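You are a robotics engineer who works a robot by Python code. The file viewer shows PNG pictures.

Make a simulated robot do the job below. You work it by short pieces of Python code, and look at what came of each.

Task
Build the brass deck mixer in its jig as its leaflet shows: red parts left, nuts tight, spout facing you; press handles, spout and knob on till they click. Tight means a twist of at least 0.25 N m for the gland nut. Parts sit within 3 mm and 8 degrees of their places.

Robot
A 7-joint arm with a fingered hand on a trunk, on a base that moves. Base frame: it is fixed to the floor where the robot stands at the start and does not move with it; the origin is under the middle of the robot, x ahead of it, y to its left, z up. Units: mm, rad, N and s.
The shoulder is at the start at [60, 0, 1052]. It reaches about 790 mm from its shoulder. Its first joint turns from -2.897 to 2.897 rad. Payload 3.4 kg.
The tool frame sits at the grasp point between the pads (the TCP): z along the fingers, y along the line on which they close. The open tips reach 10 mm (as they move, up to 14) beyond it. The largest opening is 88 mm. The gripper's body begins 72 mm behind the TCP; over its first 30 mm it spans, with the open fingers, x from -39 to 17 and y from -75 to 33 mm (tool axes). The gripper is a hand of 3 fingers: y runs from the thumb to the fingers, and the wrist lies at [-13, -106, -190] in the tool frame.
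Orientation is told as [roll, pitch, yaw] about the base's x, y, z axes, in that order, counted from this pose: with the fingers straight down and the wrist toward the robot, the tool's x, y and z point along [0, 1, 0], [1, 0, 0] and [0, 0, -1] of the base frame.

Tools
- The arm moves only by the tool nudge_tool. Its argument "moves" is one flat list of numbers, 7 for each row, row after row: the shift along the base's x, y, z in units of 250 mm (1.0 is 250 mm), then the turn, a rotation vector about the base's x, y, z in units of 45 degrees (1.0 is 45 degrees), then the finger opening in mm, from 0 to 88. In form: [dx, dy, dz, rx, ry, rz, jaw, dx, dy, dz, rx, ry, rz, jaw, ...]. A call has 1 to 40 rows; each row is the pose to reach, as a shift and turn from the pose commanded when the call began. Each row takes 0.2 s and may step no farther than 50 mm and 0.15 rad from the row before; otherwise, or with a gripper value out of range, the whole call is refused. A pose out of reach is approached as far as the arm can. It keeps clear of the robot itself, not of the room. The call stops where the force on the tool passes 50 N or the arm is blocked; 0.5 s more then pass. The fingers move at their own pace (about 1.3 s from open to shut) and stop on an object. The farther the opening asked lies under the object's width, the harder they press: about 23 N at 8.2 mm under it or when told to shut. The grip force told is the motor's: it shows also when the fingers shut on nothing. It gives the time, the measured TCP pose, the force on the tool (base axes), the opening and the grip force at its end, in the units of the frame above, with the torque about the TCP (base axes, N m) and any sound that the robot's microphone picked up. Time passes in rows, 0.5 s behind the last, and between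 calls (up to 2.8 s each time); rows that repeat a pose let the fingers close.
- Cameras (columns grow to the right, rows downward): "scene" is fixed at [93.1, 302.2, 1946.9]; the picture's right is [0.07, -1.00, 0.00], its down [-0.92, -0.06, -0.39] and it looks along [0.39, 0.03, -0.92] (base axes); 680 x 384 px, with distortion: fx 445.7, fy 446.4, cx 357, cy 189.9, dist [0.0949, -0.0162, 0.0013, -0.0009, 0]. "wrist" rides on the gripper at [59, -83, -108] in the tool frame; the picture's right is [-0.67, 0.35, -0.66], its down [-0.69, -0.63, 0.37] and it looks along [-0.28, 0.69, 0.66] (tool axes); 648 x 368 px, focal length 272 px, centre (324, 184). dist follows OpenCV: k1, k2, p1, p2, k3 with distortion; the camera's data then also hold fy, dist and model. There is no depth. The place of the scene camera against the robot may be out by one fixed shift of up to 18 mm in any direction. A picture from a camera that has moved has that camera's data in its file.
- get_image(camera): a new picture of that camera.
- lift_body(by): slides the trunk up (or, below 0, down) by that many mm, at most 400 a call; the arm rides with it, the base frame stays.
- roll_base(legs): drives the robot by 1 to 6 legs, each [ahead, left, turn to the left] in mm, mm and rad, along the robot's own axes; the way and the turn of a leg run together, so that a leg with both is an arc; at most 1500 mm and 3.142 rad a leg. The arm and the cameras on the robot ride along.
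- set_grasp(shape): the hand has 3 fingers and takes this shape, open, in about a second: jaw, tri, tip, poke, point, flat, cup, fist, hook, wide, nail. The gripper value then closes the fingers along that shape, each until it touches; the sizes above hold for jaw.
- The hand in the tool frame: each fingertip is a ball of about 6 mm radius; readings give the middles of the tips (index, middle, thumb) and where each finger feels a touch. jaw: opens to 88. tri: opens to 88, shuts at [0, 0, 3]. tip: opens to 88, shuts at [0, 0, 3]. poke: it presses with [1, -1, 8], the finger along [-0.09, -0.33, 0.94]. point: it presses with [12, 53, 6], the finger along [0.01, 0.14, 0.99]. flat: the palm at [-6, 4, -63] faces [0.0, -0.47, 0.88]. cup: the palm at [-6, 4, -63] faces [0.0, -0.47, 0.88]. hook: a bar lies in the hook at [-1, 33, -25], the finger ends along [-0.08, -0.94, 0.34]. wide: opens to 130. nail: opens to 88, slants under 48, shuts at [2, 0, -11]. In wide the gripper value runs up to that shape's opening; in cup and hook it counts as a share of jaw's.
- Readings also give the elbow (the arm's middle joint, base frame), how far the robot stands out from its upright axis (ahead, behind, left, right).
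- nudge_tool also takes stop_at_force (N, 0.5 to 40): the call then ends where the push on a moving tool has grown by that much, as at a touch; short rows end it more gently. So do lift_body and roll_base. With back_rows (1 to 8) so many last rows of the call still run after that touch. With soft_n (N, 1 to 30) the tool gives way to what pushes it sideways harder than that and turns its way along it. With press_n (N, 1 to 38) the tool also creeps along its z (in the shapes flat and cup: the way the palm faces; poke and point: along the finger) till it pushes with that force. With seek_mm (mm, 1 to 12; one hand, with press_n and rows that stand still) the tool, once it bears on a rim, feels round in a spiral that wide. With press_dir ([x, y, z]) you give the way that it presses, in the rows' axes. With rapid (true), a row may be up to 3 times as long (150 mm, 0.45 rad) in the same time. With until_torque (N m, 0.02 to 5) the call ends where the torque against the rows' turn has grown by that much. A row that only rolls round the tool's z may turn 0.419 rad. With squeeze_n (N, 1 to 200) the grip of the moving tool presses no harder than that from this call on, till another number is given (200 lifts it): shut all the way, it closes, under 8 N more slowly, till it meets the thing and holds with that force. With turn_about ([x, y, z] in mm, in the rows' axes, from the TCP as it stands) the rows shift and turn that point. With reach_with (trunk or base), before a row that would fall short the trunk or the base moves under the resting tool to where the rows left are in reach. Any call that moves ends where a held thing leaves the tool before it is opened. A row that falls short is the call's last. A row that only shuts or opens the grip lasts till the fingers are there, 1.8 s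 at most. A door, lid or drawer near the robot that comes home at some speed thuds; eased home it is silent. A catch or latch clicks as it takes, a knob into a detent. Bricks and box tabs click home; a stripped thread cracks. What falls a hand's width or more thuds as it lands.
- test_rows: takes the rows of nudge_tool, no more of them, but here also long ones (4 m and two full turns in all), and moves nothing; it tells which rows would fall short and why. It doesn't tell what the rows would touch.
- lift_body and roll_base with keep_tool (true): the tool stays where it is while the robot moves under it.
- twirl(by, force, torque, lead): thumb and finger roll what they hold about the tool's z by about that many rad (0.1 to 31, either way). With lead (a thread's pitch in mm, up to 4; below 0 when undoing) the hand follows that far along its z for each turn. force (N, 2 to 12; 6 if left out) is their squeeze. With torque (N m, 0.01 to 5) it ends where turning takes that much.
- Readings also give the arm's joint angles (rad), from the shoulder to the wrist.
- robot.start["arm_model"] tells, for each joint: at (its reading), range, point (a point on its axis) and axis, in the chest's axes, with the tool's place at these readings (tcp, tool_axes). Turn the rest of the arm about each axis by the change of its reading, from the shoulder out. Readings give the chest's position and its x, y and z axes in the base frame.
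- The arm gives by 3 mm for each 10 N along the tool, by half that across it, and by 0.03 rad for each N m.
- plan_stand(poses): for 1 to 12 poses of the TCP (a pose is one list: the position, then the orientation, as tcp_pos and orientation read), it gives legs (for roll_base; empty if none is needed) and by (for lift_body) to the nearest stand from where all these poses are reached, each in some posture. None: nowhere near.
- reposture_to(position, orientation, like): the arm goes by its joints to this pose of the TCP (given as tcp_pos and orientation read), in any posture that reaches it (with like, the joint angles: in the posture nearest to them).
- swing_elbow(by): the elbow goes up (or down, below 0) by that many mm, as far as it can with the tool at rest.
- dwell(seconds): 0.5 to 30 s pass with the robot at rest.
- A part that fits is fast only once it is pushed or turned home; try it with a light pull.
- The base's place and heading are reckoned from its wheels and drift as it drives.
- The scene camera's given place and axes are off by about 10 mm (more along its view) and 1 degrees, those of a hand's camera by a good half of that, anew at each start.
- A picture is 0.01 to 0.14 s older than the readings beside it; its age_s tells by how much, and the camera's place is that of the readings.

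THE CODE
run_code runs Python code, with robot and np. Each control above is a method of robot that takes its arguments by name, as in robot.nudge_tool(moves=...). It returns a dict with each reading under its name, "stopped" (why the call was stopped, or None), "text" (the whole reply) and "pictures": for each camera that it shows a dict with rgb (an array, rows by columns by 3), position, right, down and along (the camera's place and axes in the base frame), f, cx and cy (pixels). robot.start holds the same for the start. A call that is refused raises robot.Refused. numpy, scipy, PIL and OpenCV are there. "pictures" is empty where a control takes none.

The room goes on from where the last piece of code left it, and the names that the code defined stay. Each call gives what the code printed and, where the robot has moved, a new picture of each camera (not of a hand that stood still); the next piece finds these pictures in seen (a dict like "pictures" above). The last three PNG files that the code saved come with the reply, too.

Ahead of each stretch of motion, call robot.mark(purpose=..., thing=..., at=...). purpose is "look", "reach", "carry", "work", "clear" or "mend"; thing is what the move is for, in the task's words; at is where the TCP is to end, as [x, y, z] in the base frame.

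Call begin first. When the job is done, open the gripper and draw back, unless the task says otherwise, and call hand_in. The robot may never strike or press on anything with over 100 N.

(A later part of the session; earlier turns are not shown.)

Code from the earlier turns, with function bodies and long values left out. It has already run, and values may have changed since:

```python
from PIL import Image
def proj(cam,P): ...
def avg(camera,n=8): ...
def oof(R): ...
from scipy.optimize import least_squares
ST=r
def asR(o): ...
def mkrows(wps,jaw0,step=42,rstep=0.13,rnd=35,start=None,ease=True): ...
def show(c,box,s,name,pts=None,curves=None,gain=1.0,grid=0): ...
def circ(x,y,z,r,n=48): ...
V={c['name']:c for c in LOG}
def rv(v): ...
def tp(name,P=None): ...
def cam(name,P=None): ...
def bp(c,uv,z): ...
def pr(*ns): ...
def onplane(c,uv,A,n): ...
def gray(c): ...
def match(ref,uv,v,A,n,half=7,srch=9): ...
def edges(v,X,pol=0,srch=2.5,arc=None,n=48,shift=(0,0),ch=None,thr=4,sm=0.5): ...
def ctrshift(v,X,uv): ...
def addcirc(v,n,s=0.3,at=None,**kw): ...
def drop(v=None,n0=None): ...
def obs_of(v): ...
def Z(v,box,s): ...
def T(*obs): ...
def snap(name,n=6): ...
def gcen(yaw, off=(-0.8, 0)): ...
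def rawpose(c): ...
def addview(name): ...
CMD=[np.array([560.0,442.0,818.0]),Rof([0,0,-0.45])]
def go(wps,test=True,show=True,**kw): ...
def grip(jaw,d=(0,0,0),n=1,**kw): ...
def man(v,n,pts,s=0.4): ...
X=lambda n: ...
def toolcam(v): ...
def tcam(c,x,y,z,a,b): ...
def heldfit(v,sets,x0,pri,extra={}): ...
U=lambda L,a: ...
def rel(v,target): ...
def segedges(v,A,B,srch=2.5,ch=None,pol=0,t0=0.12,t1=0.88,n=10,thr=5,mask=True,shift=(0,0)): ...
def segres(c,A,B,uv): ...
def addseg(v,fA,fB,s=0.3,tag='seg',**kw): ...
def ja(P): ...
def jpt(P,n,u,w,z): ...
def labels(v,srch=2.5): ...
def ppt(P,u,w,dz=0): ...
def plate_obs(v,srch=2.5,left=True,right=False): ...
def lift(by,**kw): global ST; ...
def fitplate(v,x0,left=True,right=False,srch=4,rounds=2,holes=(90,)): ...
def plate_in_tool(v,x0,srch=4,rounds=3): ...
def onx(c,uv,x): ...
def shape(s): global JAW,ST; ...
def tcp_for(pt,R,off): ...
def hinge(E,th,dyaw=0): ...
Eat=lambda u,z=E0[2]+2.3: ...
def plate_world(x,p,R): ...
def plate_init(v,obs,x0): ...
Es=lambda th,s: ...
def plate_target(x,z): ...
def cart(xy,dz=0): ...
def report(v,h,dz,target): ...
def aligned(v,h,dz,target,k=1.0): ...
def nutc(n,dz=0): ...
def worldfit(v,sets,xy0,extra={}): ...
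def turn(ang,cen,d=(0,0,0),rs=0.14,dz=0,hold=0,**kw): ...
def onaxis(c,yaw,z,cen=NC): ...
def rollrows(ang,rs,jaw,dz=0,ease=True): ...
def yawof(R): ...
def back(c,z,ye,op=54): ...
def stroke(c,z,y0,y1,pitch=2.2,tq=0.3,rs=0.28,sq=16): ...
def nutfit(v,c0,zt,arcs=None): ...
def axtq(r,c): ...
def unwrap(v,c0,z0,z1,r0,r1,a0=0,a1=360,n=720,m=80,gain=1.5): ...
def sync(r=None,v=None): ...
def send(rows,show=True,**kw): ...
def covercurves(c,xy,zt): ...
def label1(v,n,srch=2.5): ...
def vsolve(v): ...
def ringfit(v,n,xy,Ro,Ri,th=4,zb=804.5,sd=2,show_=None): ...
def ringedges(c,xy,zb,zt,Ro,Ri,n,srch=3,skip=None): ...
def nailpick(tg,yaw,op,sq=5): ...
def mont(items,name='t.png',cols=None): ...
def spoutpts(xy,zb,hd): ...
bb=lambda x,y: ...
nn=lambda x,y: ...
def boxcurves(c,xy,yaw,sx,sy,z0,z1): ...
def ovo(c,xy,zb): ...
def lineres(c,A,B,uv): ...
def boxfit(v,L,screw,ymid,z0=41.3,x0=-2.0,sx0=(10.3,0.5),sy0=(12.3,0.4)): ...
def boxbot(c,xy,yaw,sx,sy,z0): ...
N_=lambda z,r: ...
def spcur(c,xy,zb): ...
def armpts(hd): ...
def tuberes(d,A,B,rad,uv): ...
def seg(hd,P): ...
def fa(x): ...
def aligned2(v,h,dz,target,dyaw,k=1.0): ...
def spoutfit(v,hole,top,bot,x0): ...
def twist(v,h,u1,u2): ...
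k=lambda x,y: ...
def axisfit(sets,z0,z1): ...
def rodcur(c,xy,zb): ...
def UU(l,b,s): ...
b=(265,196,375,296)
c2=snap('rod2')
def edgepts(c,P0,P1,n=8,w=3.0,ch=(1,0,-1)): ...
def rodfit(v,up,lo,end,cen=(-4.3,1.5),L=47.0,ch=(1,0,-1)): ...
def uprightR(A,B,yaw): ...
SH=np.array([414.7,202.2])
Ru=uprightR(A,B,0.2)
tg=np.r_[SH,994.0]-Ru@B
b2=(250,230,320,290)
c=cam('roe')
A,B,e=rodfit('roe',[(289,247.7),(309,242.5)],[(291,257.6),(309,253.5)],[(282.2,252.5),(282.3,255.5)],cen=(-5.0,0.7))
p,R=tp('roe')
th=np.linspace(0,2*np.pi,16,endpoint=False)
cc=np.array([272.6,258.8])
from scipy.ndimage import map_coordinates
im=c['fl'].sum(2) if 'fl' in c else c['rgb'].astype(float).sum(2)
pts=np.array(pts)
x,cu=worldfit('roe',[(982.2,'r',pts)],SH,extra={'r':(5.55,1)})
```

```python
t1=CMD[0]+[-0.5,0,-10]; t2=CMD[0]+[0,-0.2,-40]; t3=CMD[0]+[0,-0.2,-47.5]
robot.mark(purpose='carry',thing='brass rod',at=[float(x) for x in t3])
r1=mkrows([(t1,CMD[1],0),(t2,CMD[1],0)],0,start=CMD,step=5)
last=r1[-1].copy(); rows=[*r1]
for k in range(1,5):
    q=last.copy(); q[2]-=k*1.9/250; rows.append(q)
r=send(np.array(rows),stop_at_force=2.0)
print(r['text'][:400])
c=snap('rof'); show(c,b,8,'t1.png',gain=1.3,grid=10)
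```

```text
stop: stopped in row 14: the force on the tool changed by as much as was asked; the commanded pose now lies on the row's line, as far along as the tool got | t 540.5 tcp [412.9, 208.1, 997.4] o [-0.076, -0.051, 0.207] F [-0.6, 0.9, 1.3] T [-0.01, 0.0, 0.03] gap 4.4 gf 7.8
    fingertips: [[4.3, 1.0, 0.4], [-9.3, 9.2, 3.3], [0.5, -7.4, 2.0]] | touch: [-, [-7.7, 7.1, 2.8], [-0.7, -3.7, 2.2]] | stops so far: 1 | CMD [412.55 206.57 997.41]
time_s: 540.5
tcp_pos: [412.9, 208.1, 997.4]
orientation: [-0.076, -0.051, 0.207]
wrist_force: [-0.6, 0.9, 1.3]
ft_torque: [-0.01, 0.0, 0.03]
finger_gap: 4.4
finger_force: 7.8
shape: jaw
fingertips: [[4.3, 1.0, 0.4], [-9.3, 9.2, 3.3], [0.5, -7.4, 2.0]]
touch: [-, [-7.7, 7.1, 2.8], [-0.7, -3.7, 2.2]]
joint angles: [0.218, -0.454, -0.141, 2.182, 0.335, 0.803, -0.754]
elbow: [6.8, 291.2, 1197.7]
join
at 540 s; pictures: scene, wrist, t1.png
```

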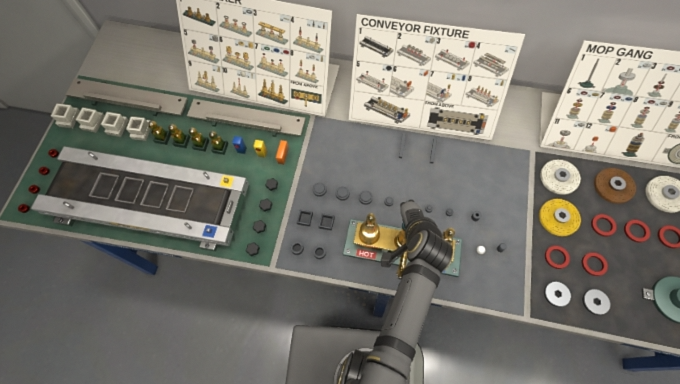

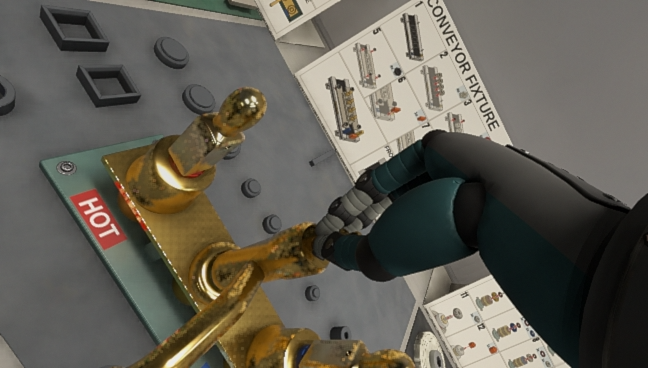

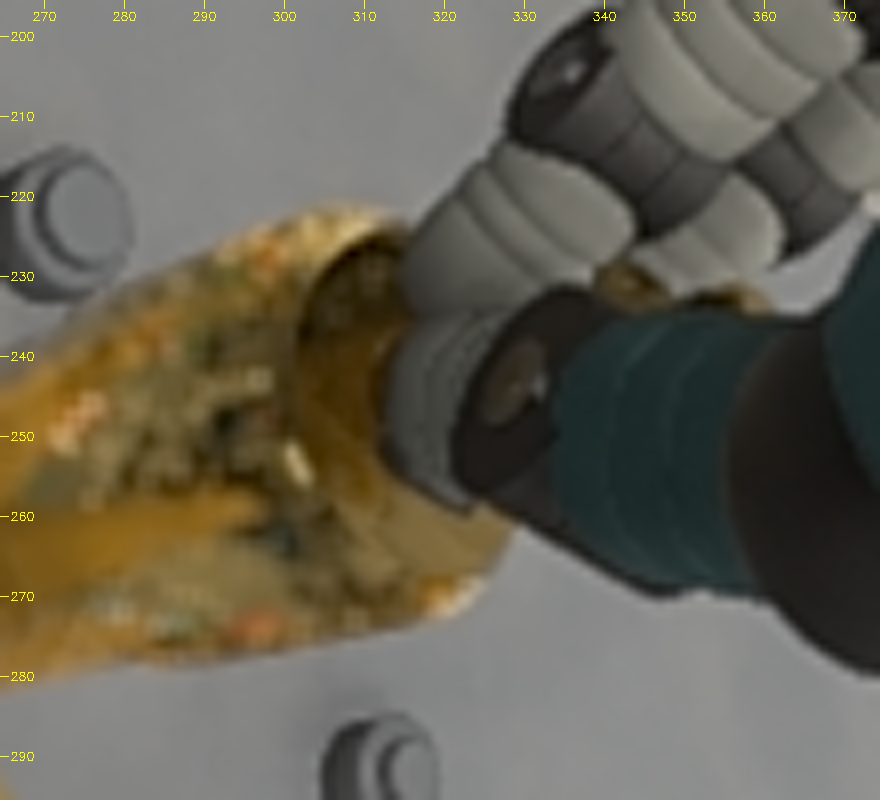

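```python
t=CMD[0]+[0,0,34]
robot.mark(purpose='clear',thing='brass rod',at=[float(x) for x in t])
r=grip(30,n=1)
r=go([(CMD[0]+[0,0,12],CMD[1],32),(t,asR(0.2),36)],step=12)
c=snap('rog'); 
show(c,(240,205,350,305),8,'t1.png',gain=1.2,grid=10,curves=rodcur(c,(414.9,202.6),950.2)+[proj(c,circ(414.9,202.6,982.2,13.35,n=60))])
show(c,(240,205,350,305),8,'t2.png',gain=1.2,grid=10)
```

```text
stop: None | t 541.9 tcp [413.0, 208.2, 997.3] o [-0.076, -0.051, 0.207] F [-1.0, 1.0, -0.1] T [-0.01, 0.01, 0.01] gap 29.1 gf 0.2
    mean force: [-0.23, 0.14, 0.38] | fingertips: [[4.3, 20.9, 2.6], [-10.0, 21.6, 3.2], [0.2, -21.0, 1.8]] | stops so far: 1 | CMD [412.55 206.57 997.41]
stop: None | t 543.2 tcp [412.8, 206.7, 1030.9] o [0.0, -0.009, 0.205] F [-0.6, -1.0, -0.4] T [0.02, -0.04, 0.01] gap 35.6 gf 0.1
    fingertips: [[5.4, 24.5, 3.0], [-9.6, 23.8, 3.9], [0.4, -25.3, 1.6]] | stops so far: 1 | CMD [ 412.55  206.57 1031.41]
at 543 s; pictures: scene, wrist, t1.png, t2.png
```

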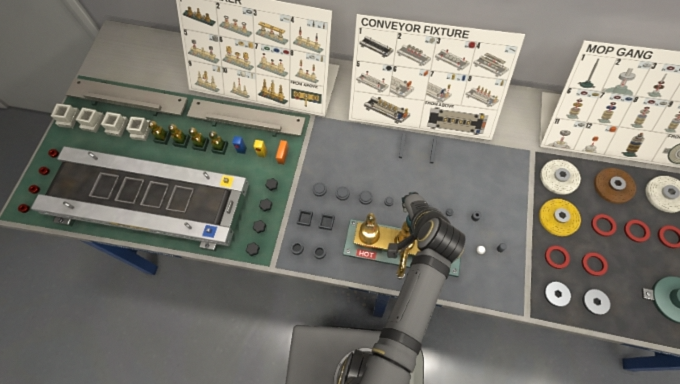

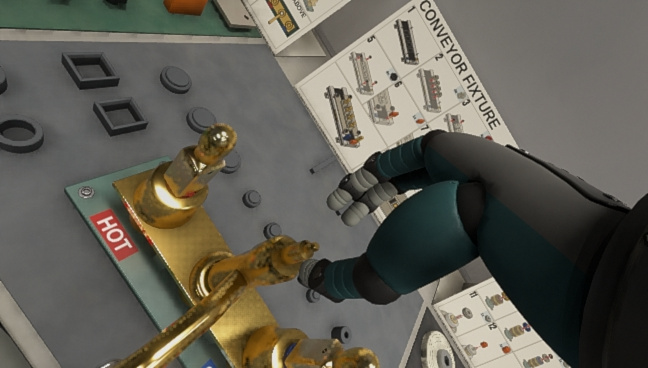

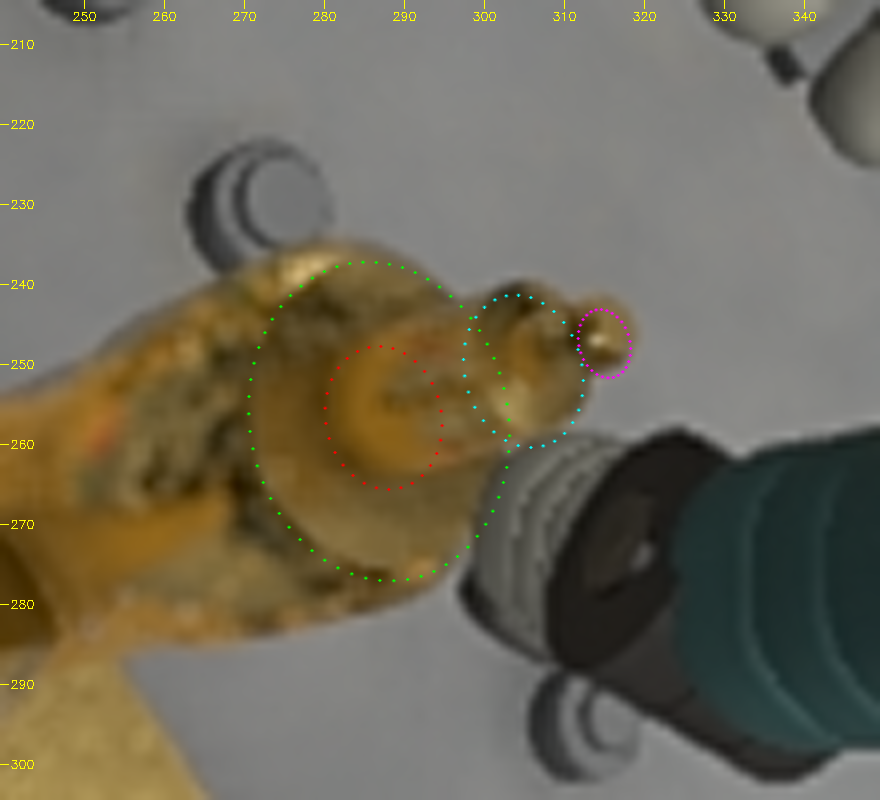

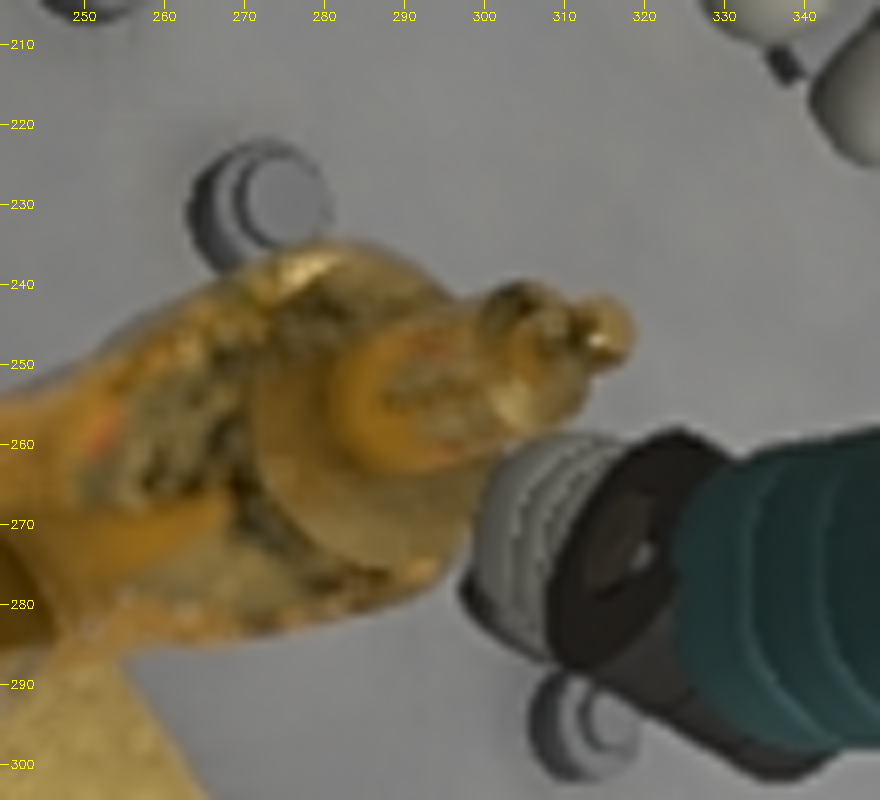

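```python
import glob,os
print(sorted(glob.glob('*.png'),key=os.path.getmtime))
print(list(V.keys()))
s=avg('scene',12)
show(s,(185,55,335,120),9,'t1.png',gain=0.9)
```

```text
['c.png', 'b.png', 't.png', 'a.png', 't0.png', 't1.png', 't2.png']
['start', 'stand', 'leaf', 'g1far', 'S', 'g1near', 'g1at', 'g1held', 'pL1', 'pL2', 'g2near', 'pM1', 'pM2', 'pM3', 'g3near', 'pR1', 'pR2', 'Pnear', 'S1', 'Ppush', 'Ppush2', 'Pg0', 'Pg1', 'Pg2', 'N62', 'N2', 'N3', 'N4', 'N5', 'S2', 'N6', 'N7', 'N8', 'N9', 'T1', 'T2', 'T3', 'J1', 'J2', 'J3', 'J4', 'J5', 'J6', 'J7', 'K1', 'K2', 'K3', 'cR1', 'S3', 'cR2', 'cR3', 'cR4', 'cB1', 'cB3', 'cB4', 'n1a', 'n1b', 'n1c', 'n1d', 'n1e', 'n1f', 'n1g', 'n1h', 'c0', 'n1i', 'n1j', 'n1k', 'n1l', 'n1m', 'n1n', 'n1o', 'n1p', 'n1q', 'n1r', 'n1s', 'n1t', 'n1u', 'n1v', 'n2a', 'n2b', 'n2c', 'n2d', 'n2e', 'n2f', 'n2g', 'n2h', 's2a', 's2b', 's2c', 's2d', 's2e', 's2f', 's1a', 's1c', 's1d', 'bra', 'brb', 'brc', 'brd', 'bre', 'gra', 'grb', 'grc', 'grd', 'gre', 'grf', 'S4', 'rda', 'rdc', 'rdd', 'rde', 'rdf', 'bla', 'bld', 'ble', 'blf', 'wha', 'whd', 'whe', 'whf', 'whg', 'h2a', 'h2b', 'h2c', 'h2d', 'h2e', 'h2f', 'h2g', 'h1a', 'h1d', 'h1e', 'h1f', 'h1g', 'spa', 'spb', 'spd', 'spe', 'spf', 'spg', 'sph', 'spi', 'roa', 'rob', 'roc', 'rod', 'rod2', 'roe', 'rof', 'rog']
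at 543 s; pictures: t1.png
```

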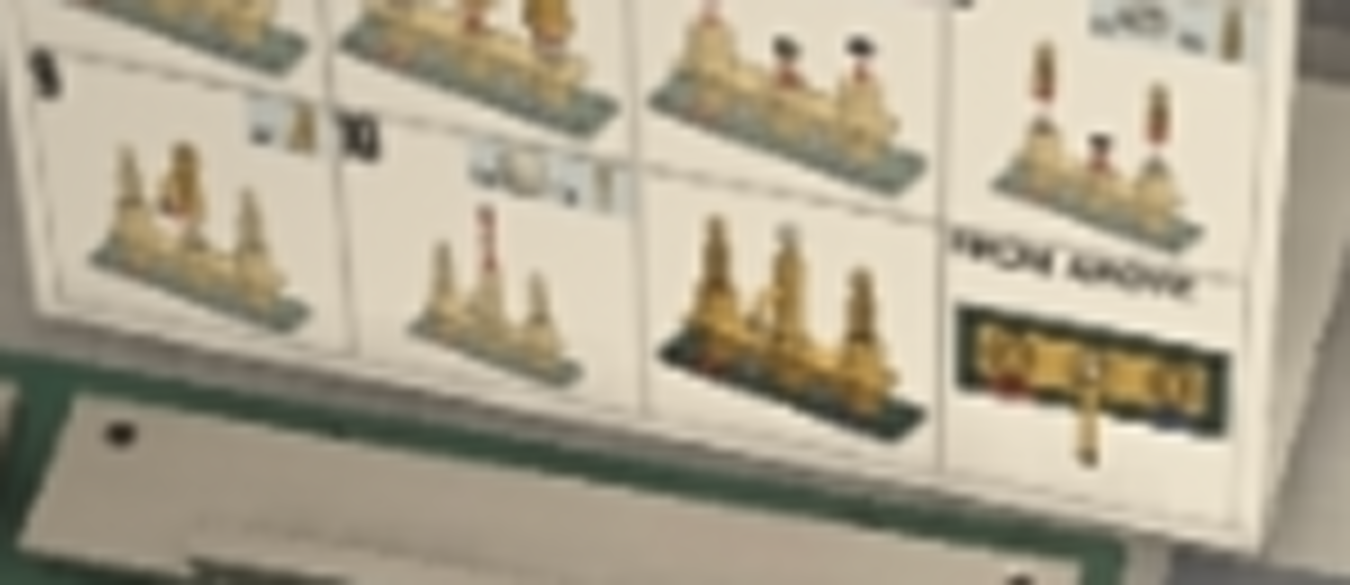

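```python
c=V['leaf']
show(c,(0,0,648,368),2,'t1.png',grid=50)
```

```text
at 543 s; pictures: t1.png
```

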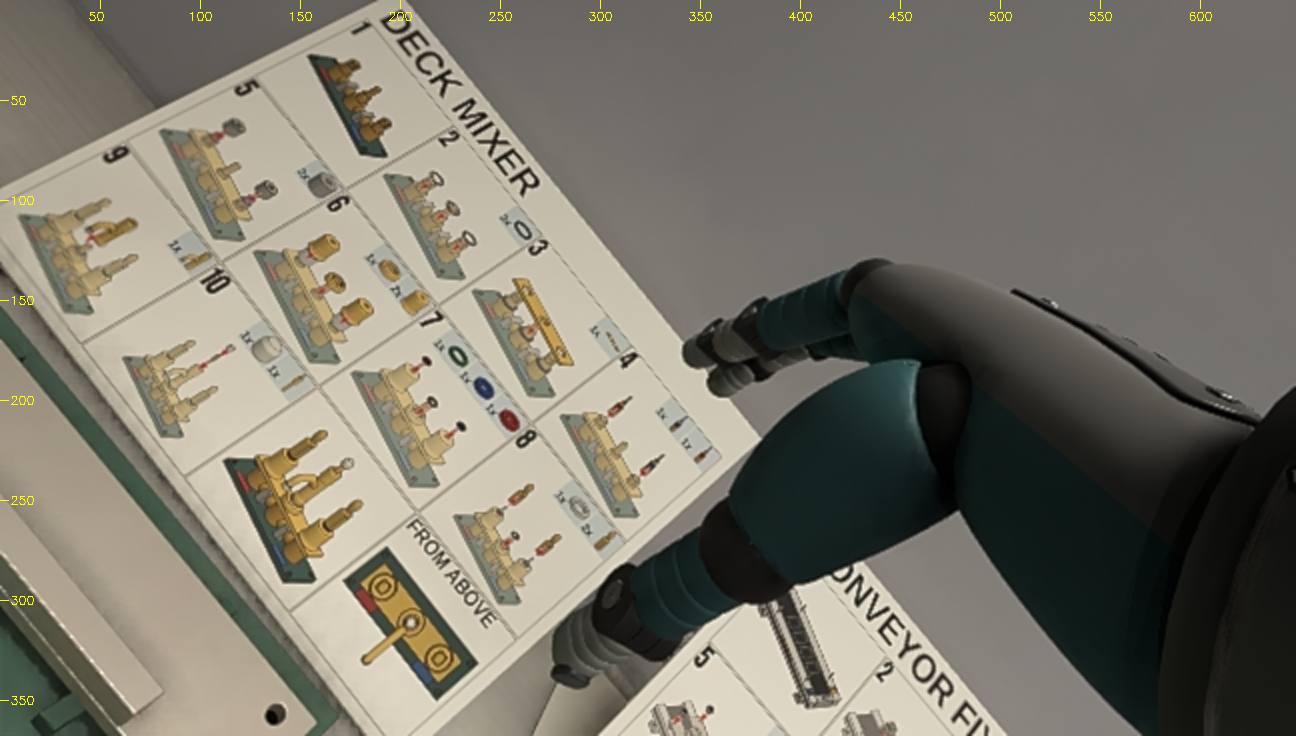

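```python
show(c,(50,130,200,300),7,'t1.png')
im=Image.open('t1.png').rotate(55,Image.BICUBIC,expand=True); im=im.crop((150,250,1500,1250)); im.save('t1.png')
```

```text
at 543 s; pictures: t1.png
```

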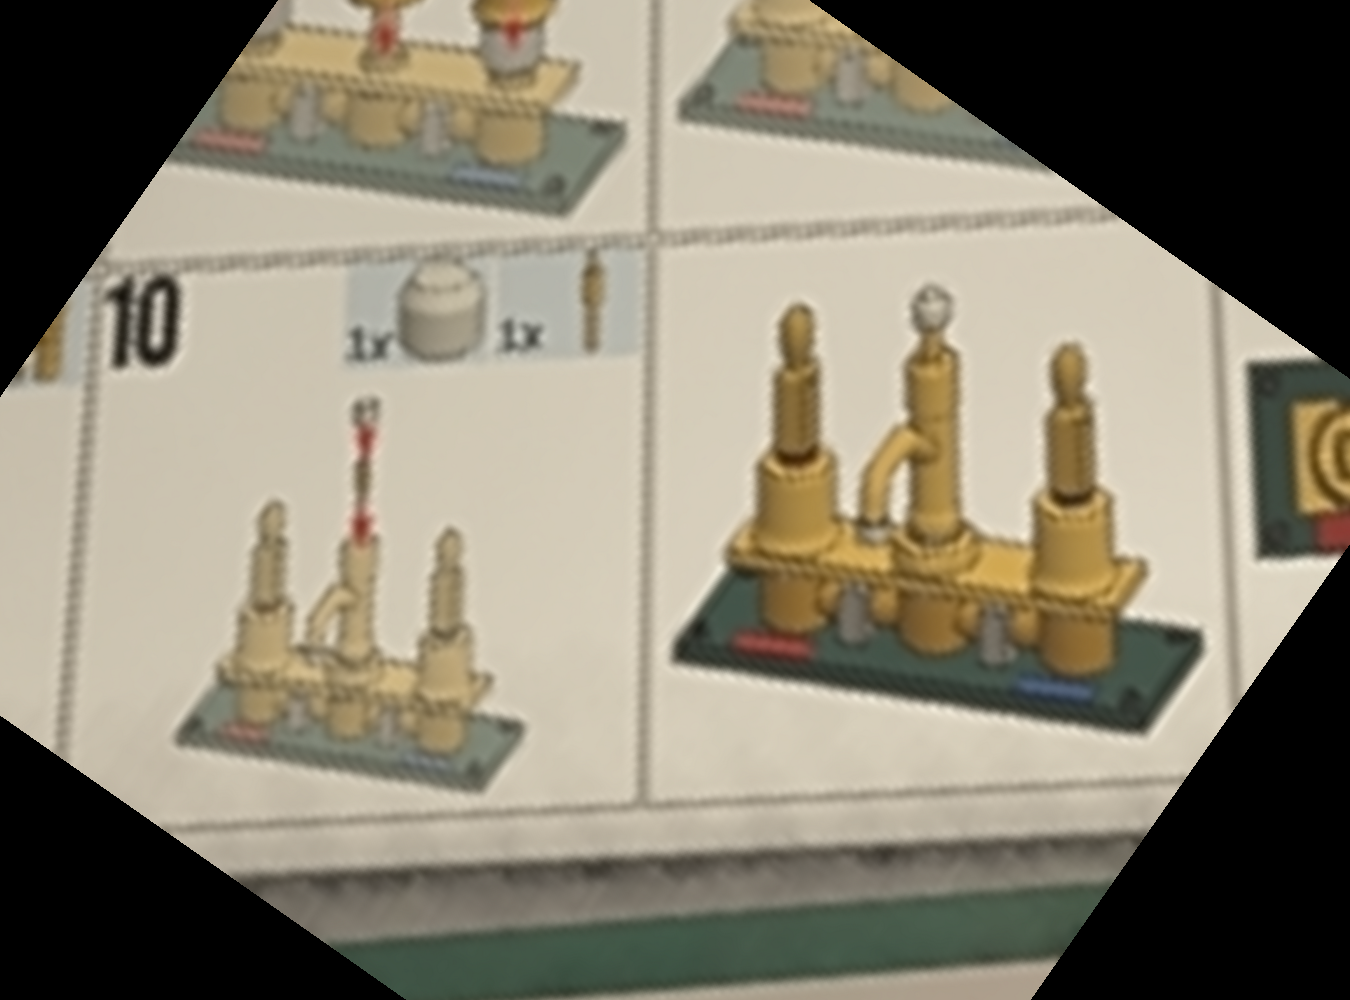

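```python
KN=np.array([421.9,1.5])
tg=onaxis(KN,0.45,846,cen=(-1.5,-0.5))
robot.mark(purpose='reach',thing='white knob',at=[float(x) for x in tg])
r=go([(np.array([420,25,1040.]),0.42,40),(tg+[0,0,90],0.45,40),(tg,0.45,40)],step=36)
c=snap('kna'); uv=proj(c,np.array([[*KN,815.]]))[0]; b=(int(uv[0])-50,int(uv[1])-45,int(uv[0])+60,int(uv[1])+50)
kcur=lambda c,xy,zb:[proj(c,circ(*xy,zb+z_,r_,n=48)) for z_,r_ in((2,11),(14,11),(19.5,8.2))]
show(c,b,8,'t1.png',gain=0.9,grid=10,curves=kcur(c,KN,802.6)); show(c,b,8,'t2.png',gain=0.8,grid=10); print(b)
```

```text
stop: None | t 546.1 tcp [423.1, 3.3, 844.6] o [0.001, -0.008, 0.45] F [0.6, -1.3, 0.7] T [0.01, 0.0, 0.01] gap 39.5 gf 0.1
    fingertips: [[5.5, 25.9, 3.0], [-10.6, 26.1, 4.2], [0.4, -27.6, 1.7]] | stops so far: 1 | CMD [421.7    3.07 846.  ]
(249, 205, 359, 300)
at 546 s; pictures: scene, wrist, t1.png, t2.png
```

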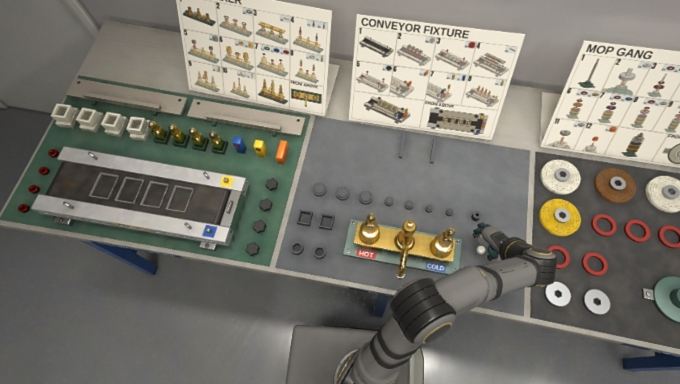

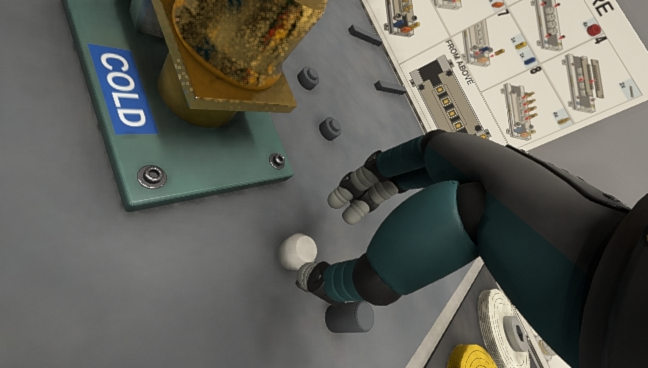

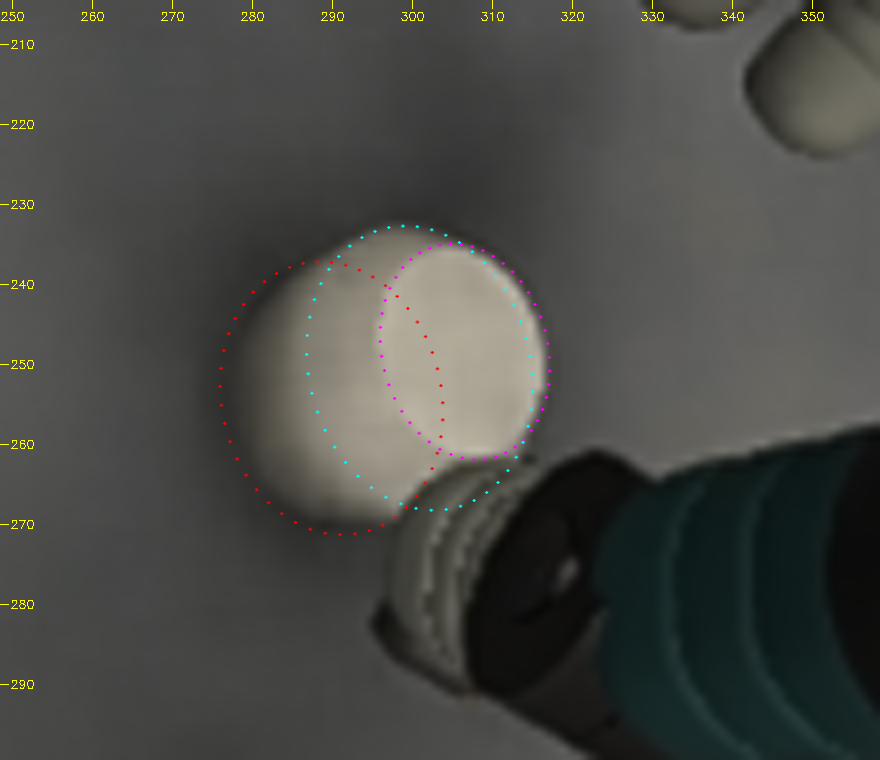

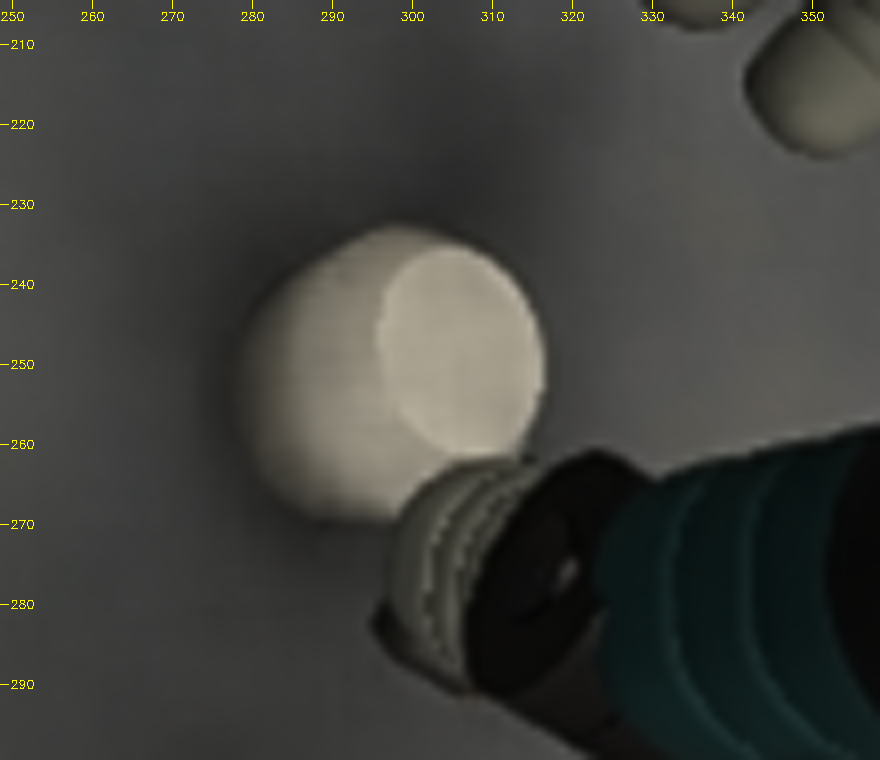

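```python
def ringpts(c,cc,r0,r1,ths,sign=-1,ch=(1,1,1),ax=(1,1)):
    im=(c['fl'] if 'fl' in c else c['rgb'].astype(float))@np.array(ch,float); pts=[]
    for a in ths:
        s=np.arange(r0,r1,.05); u=np.array([np.cos(a)*ax[0],np.sin(a)*ax[1]]); v=map_coordinates(im,[cc[1]+s*u[1],cc[0]+s*u[0]],order=3); g=np.gradient(v)*sign; i=g.argmax(); pts.append(cc+s[i]*u)
    return np.array(pts)
c=cam('kna'); pts=ringpts(c,np.array([306.1,248.4]),8.5,12.5,np.r_[np.linspace(-1.2,0.8,7),np.linspace(2.2,4.4,7)],ax=(1,1.25))
x,cu=worldfit('kna',[(822.1,'r',pts)],KN,extra={'r':(8,1)})
KN2=x[:2]
tg=onaxis(KN2,0.45,815.3,cen=(-1.5,-0.5)); print(tp('kna')[0],tg)
robot.mark(purpose='reach',thing='white knob',at=[float(x) for x in tg])
r=go([(rel('kna',tg)+[0,0,-0.7],0.45,33)],step=8,stop_at_force=4)
c=snap('knb'); b=(275,195,385,290); show(c,b,8,'t1.png',gain=0.9,grid=10,curves=kcur(c,KN2,802.6)); print(tp('knb')[0])
```

```text
world [421.51   1.7 ] {'r': 7.99} sd [0.12 0.14 0.09] chi 1.0
[422.     3.8  844.71] [421.3    3.27 815.3 ]
stop: None | t 548.2 tcp [421.8, 3.7, 814.6] o [0.001, -0.008, 0.45] F [0.4, 0.3, -0.8] T [-0.02, 0.02, 0.0] gap 33.5 gf 0.0
    fingertips: [[4.9, 21.9, 2.6], [-10.0, 22.8, 3.9], [0.0, -23.8, 1.5]] | stops so far: 1 | CMD [421.     2.54 815.89]
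[421.42   3.23 814.63]
at 548 s; pictures: scene, wrist, t1.png
```

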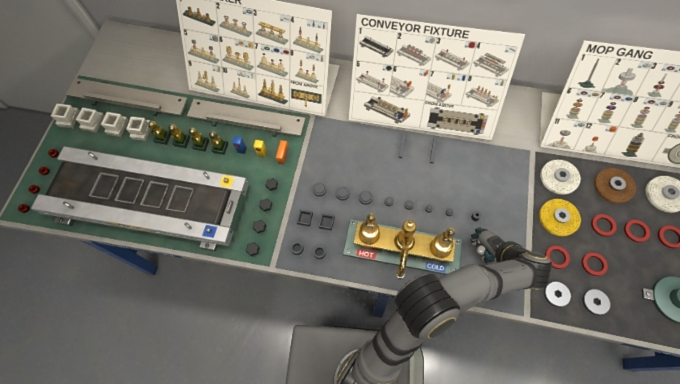

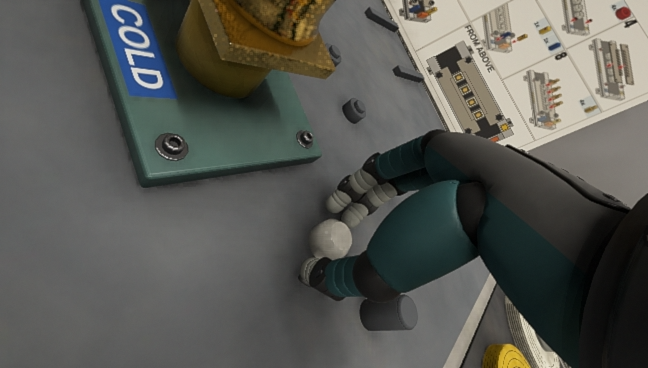

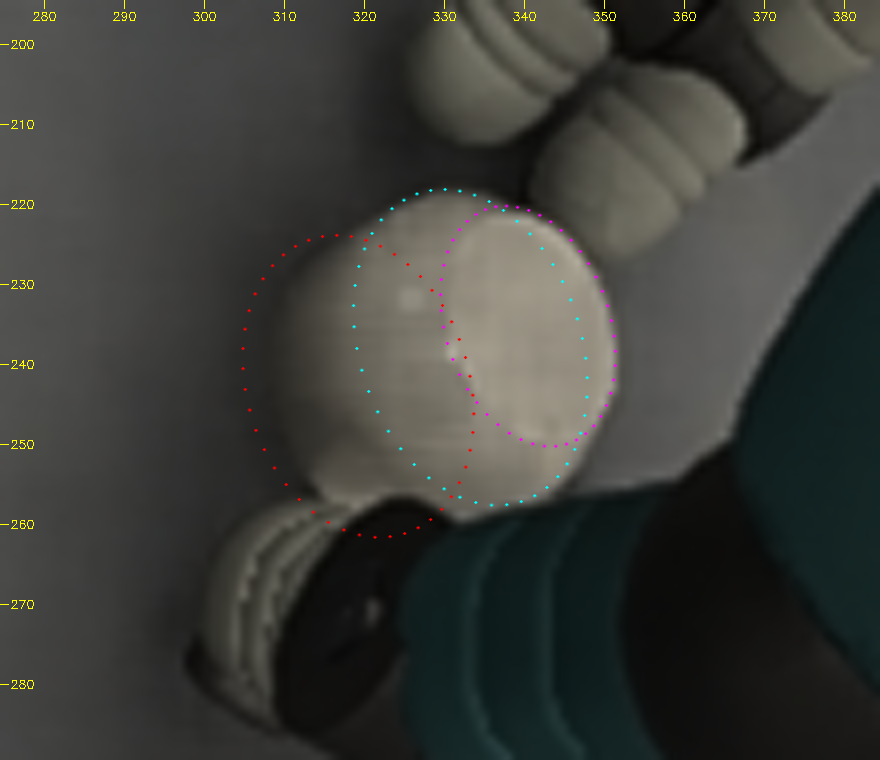

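```python
r=grip(0,d=(0,0,1.2),n=2,squeeze_n=14)
c=snap('knc'); show(c,b,8,'t1.png',gain=0.9,grid=10,curves=kcur(c,KN2,802.6)); print(tp('knc')[0])
```

```text
stop: None | t 549.3 tcp [421.3, 5.1, 817.6] o [0.001, -0.008, 0.45] F [0.3, 1.4, 0.8] T [0.01, 0.02, 0.02] gap 12.6 gf 9.2
    fingertips: [[5.1, 9.9, 4.5], [-10.5, 11.4, 3.4], [0.2, -18.4, 2.7]] | touch: [[3.0, 7.7, 3.9], [-7.1, 8.1, 3.7], [-1.4, -12.4, 3.2]] | stops so far: 1 | CMD [421.     2.54 817.09]
[420.73   4.5  817.08]
at 549 s; pictures: scene, wrist, t1.png
```

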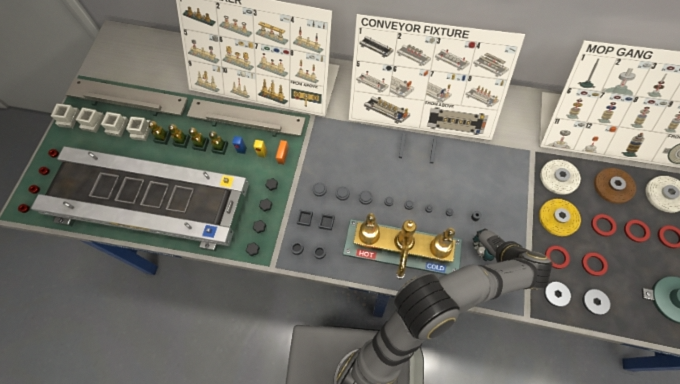

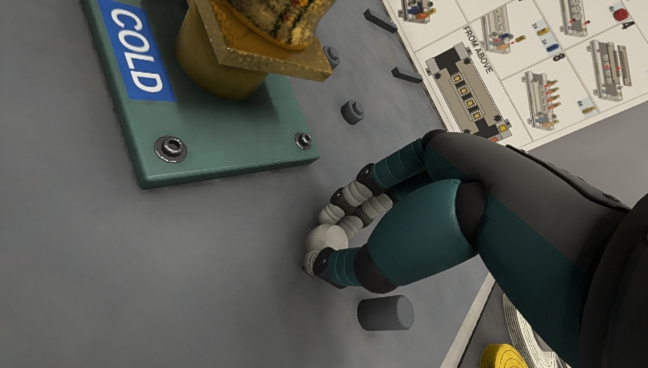

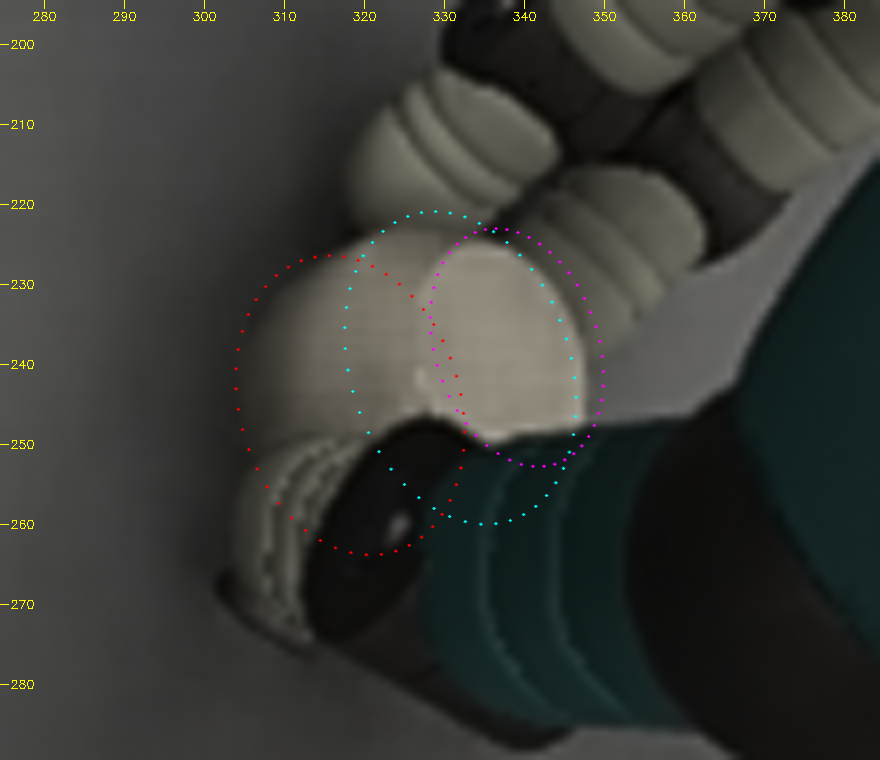

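```python
RP=np.array([415.2,203.4])
tg=onaxis(RP,0.2,1043,cen=(-1.5,-2.5))
robot.mark(purpose='carry',thing='white knob',at=[float(x) for x in tg])
r=go([(CMD[0]+[0,0,25],0.45,0),(np.array([421,20,1048.]),0.42,0),(tg+[0,-15,8],0.2,0),(tg,0.2,0)],step=32)
c=snap('knd'); b=(260,200,370,300); show(c,b,8,'t1.png',gain=1.0,grid=10); show(c,b,8,'t2.png',gain=1.0,grid=10,curves=rodcur(c,RP,950.2)); print(tp('knd')[0])
```

```text
stop: None | t 553.4 tcp [416.0, 208.0, 1043.5] o [0.005, -0.007, 0.205] F [-0.2, 0.3, -0.1] T [-0.02, 0.0, 0.01] gap 13.1 gf 10.1
    fingertips: [[5.9, 10.2, 3.7], [-10.5, 11.4, 3.4], [1.1, -14.4, 2.3]] | touch: [[3.9, 6.2, 2.8], [-7.6, 8.1, 3.8], [0.7, -10.6, 2.8]] | stops so far: 1 | CMD [ 417.35  205.37 1043.  ]
[ 415.85  207.24 1043.49]
at 553 s; pictures: scene, wrist, t1.png, t2.png
```

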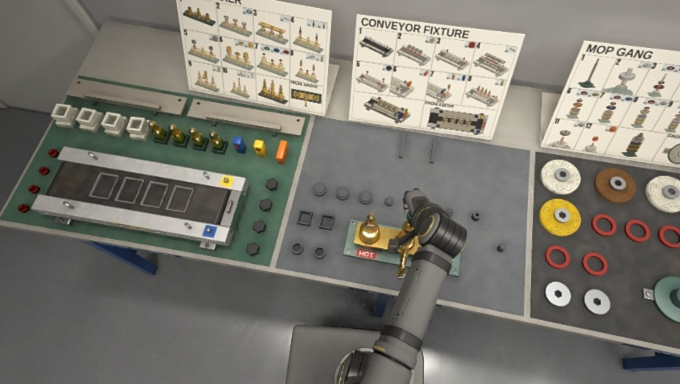

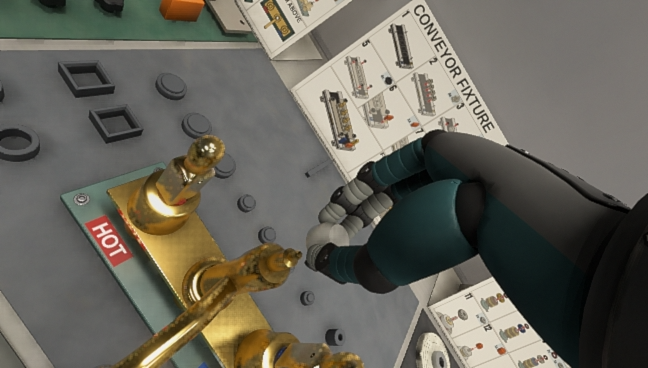

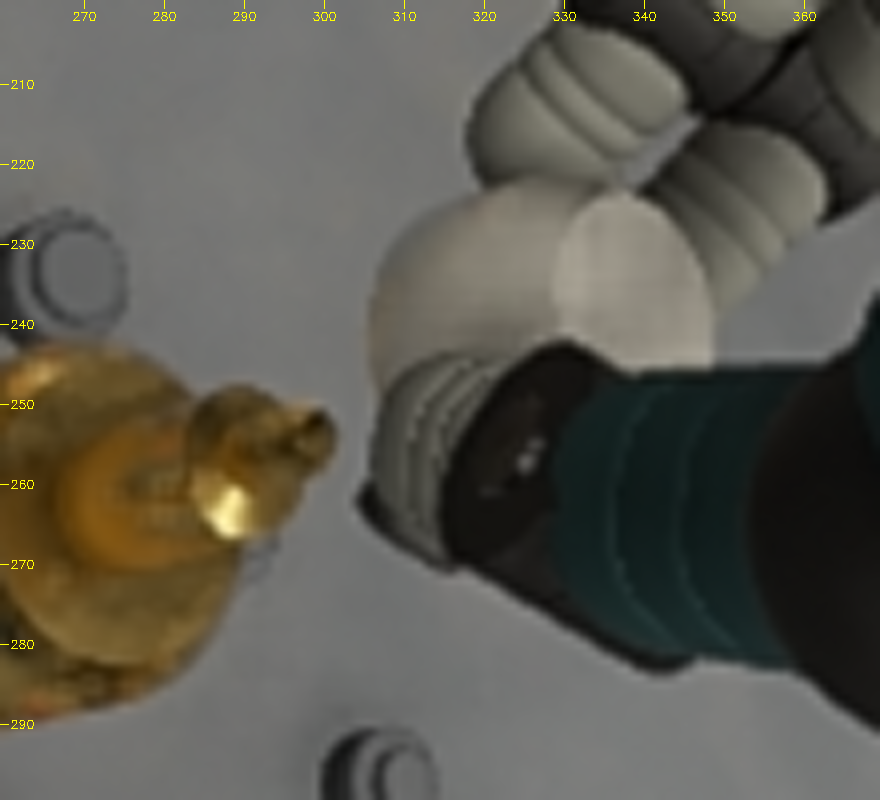

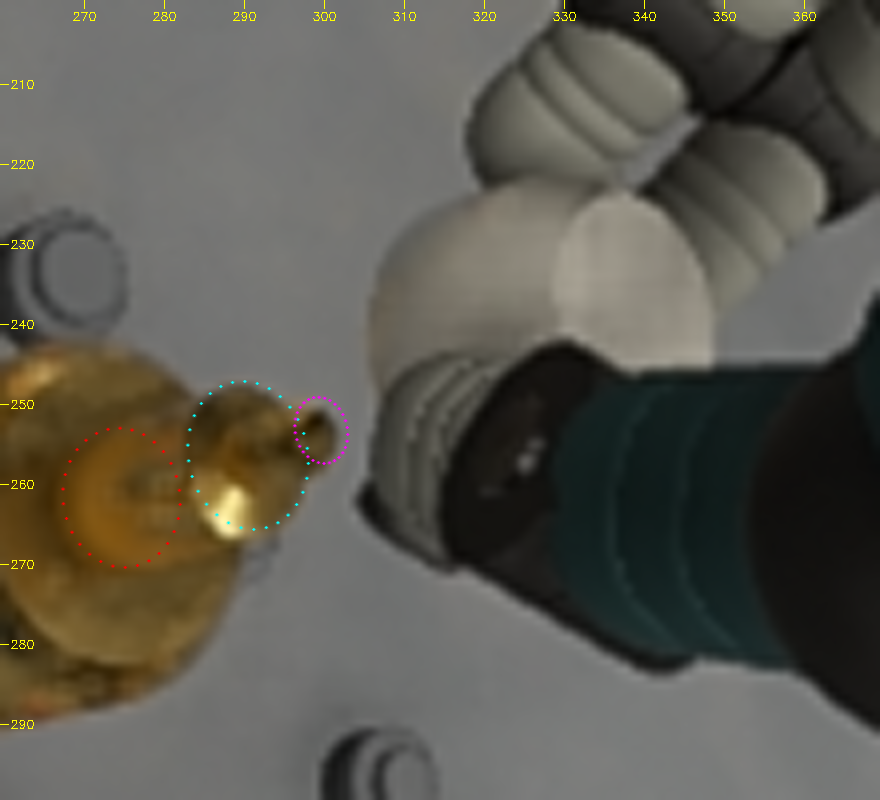

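```python
items=[]
for v in V:
    try: cc=cam(v)
    except Exception as e: continue
    if cc['rgb'].shape[1]!=648 or v in('knd',): continue
    P=np.array([[*KN2,812.]]); d=P[0]-cc['position']
    if d@cc['along']<30: continue
    uv=proj(cc,P)[0]
    if 25<uv[0]<623 and 25<uv[1]<343 and np.linalg.norm(d)<260: print(v,uv.round(),np.linalg.norm(d).round(),np.degrees(np.arcsin(-d[2]/np.linalg.norm(d))).round()); items.append((v,uv))
its=[(v,(int(uv[0])-26,int(uv[1])-24,int(uv[0])+26,int(uv[1])+24),6,{'gain':1.5}) for v,uv in items if v in('spa','spb','spd','rod','kna','knb')]
mont(its[:3],'t1.png'); mont(its[3:],'t2.png')
```

```text
pR2 [392. 343.] 251.0 37.0
rda [379. 170.] 213.0 30.0
rdc [368. 177.] 219.0 33.0
spa [178. 240.] 235.0 71.0
spb [190. 233.] 207.0 69.0
kna [297. 252.] 179.0 52.0
knb [328. 239.] 157.0 45.0
knc [327. 242.] 159.0 45.0
at 553 s; pictures: t1.png, t2.png
```

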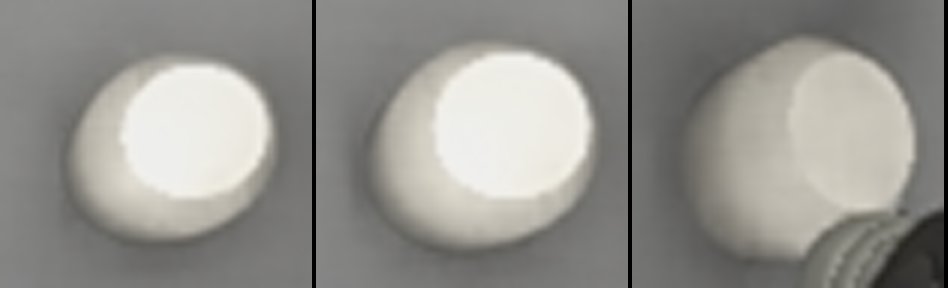

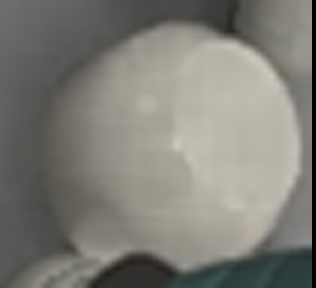

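```python
from scipy.spatial import ConvexHull
def kprof(q): return [(0,q[0]),(q[1],q[2]),(q[3],q[4]),(q[5],q[6])]
def khull(c,B,ax,q):
    u=np.cross(ax,[0,1,0.]);u/=np.linalg.norm(u);w=np.cross(ax,u);th=np.linspace(0,2*np.pi,120,endpoint=False)
    rings=[proj(c,B+ax*z_+r_*(np.outer(np.cos(th),u)+np.outer(np.sin(th),w))) for z_,r_ in kprof(q)]
    return np.vstack(rings),rings[-1]
def sdist(P,uv):
    h=ConvexHull(P).equations; return (uv@h[:,:2].T+h[:,2]).max(1)
def edges_near(c,P,angs,w=2.2,sign=-1):
    h=ConvexHull(P); poly=P[h.vertices]; cen=poly.mean(0); im=np.log((c['fl']).sum(2)+20); out=[]
    for a in np.radians(angs):
        u=np.array([np.cos(a),np.sin(a)]); den=h.equations[:,:2]@u; tt=-(h.equations[:,:2]@cen+h.equations[:,2])/np.where(den>1e-6,den,np.nan); k=np.nanargmin(tt); q=cen+tt[k]*u; n=h.equations[k,:2]; t=np.array([-n[1],n[0]])
        s=np.arange(-w,w,.05); v=np.mean([map_coordinates(im,[q[1]+s*n[1]+j*t[1],q[0]+s*n[0]+j*t[0]],order=3) for j in(-1,0,1)],0); g=np.gradient(v); g=np.abs(g) if sign==0 else g*sign; i=g.argmax()
        if 0<i<len(s)-1: out.append(q+s[i]*n)
    return np.array(out)
q0=np.array([8.8,5,10.3,13,11.1,19.5,8.0]); up=np.array([0,0,1.])
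E={}
P,Tp=khull(cam('kna'),np.r_[KN2,802.6],up,q0); E['kna']=(edges_near(cam('kna'),P,np.r_[np.arange(95,300,10)]),edges_near(cam('kna'),Tp,np.arange(-70,40,12)),edges_near(cam('kna'),Tp,np.arange(130,270,14)))
P,Tp=khull(cam('knb'),np.r_[KN2,802.6],up,q0); E['knb']=(edges_near(cam('knb'),P,np.r_[np.arange(150,285,10),np.arange(20,55,10)]),edges_near(cam('knb'),Tp,np.arange(-60,20,12)),np.zeros((0,2)))
pK,RK=tp('knd'); B0=pK+RK@[-1.3,-0.8,14.5]
P,Tp=khull(cam('knd'),B0,up,q0); E['knd']=(np.vstack([edges_near(cam('knd'),P,np.arange(165,240,7),sign=0,w=3),edges_near(cam('knd'),P,np.arange(248,282,8),w=3)]),edges_near(cam('knd'),Tp,np.arange(-80,35,10),w=3),edges_near(cam('knd'),Tp,np.arange(155,260,10),w=3))
tips=np.array(ST['fingertips']); tipsW=pK+tips@RK.T
def fk(x):
    q=x[:7]; res=[]
    for v,B,ax in (('kna',np.r_[x[7:9],802.6],up),('knb',np.r_[x[9:11],802.6],up),('knd',x[11:14],np.r_[x[14:16],np.sqrt(1-x[14]**2-x[15]**2)])):
        P,Tp=khull(cam(v),B,ax,q); res+= [sdist(P,E[v][0])/0.35, sdist(Tp,np.vstack(E[v][1:]))/0.3]
    # held height: top of knob keeps the height it had in the fingers
    res+=[(q-q0)/[1.5,2,1,2,1,0.5,0.5],(x[7:9]-KN2)/0.5,(x[9:11]-KN2)/0.7,[(x[13]-B0[2])/0.6],x[14:16]/0.15]
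    return np.concatenate(res)
s=least_squares(fk,np.r_[q0,KN2,KN2,B0,0.001,0.001],loss='soft_l1',x_scale=np.r_[np.ones(14),.05,.05],diff_step=None); x=s.x; sd=np.sqrt(np.diag(np.linalg.inv(s.jac.T@s.jac)))
print('prof',x[:7],'B',x[11:14],'axis',x[14:16],'sd',sd[11:],'chi',2*s.cost); KQ=x[:7]; KB=x[11:14]; KA=np.r_[x[14:16],np.sqrt(1-x[14]**2-x[15]**2)]
print('tool bottom',RK.T@(KB-pK),'tool grip level',RK.T@(KB+KA*11.3-pK), 'tips dist',[np.linalg.norm(np.cross(t-KB,KA)).round(1) for t in tipsW])
def hl(P): return P[ConvexHull(P).vertices]
P,Tp=khull(cam('knd'),KB,KA,KQ); show(cam('knd'),(285,205,360,275),11,'t1.png',curves=[hl(P),Tp[::2]],pts=np.vstack(E['knd']),gain=1.1)
its=[]
for v,B in (('kna',x[7:9]),('knb',x[9:11])):
    P,Tp=khull(cam(v),np.r_[B,802.6],up,KQ); uv=P.mean(0); its.append((v,(int(uv[0])-28,int(uv[1])-26,int(uv[0])+28,int(uv[1])+26),10,{'curves':[hl(P),Tp[::2]],'pts':np.vstack(E[v]),'gain':1.4}))
mont(its,'t2.png')
```

```text
code225:25: RuntimeWarning: invalid value encountered in sqrt
  for v,B,ax in (('kna',np.r_[x[7:9],802.6],up),('knb',np.r_[x[9:11],802.6],up),('knd',x[11:14],np.r_[x[14:16],np.sqrt(1-x[14]**2-x[15]**2)])):
Traceback (most recent call last):
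  File "code225", line 30, in <module>
    s=least_squares(fk,np.r_[q0,KN2,KN2,B0,0.001,0.001],loss='soft_l1',x_scale=np.r_[np.ones(14),.05,.05],diff_step=None); x=s.x; sd=np.sqrt(np.diag(np.linalg.inv(s.jac.T@s.jac)))
  File "code225", line 26, in fk
    P,Tp=khull(cam(v),B,ax,q); res+= [sdist(P,E[v][0])/0.35, sdist(Tp,np.vstack(E[v][1:]))/0.3]
                                      ~~~~~^^^^^^^^^^^
  File "code225", line 8, in sdist
    h=ConvexHull(P).equations; return (uv@h[:,:2].T+h[:,2]).max(1)
      ~~~~~~~~~~^^^
ValueError: Points cannot contain NaN
at 553 s; pictures: none, as the robot has not moved
```

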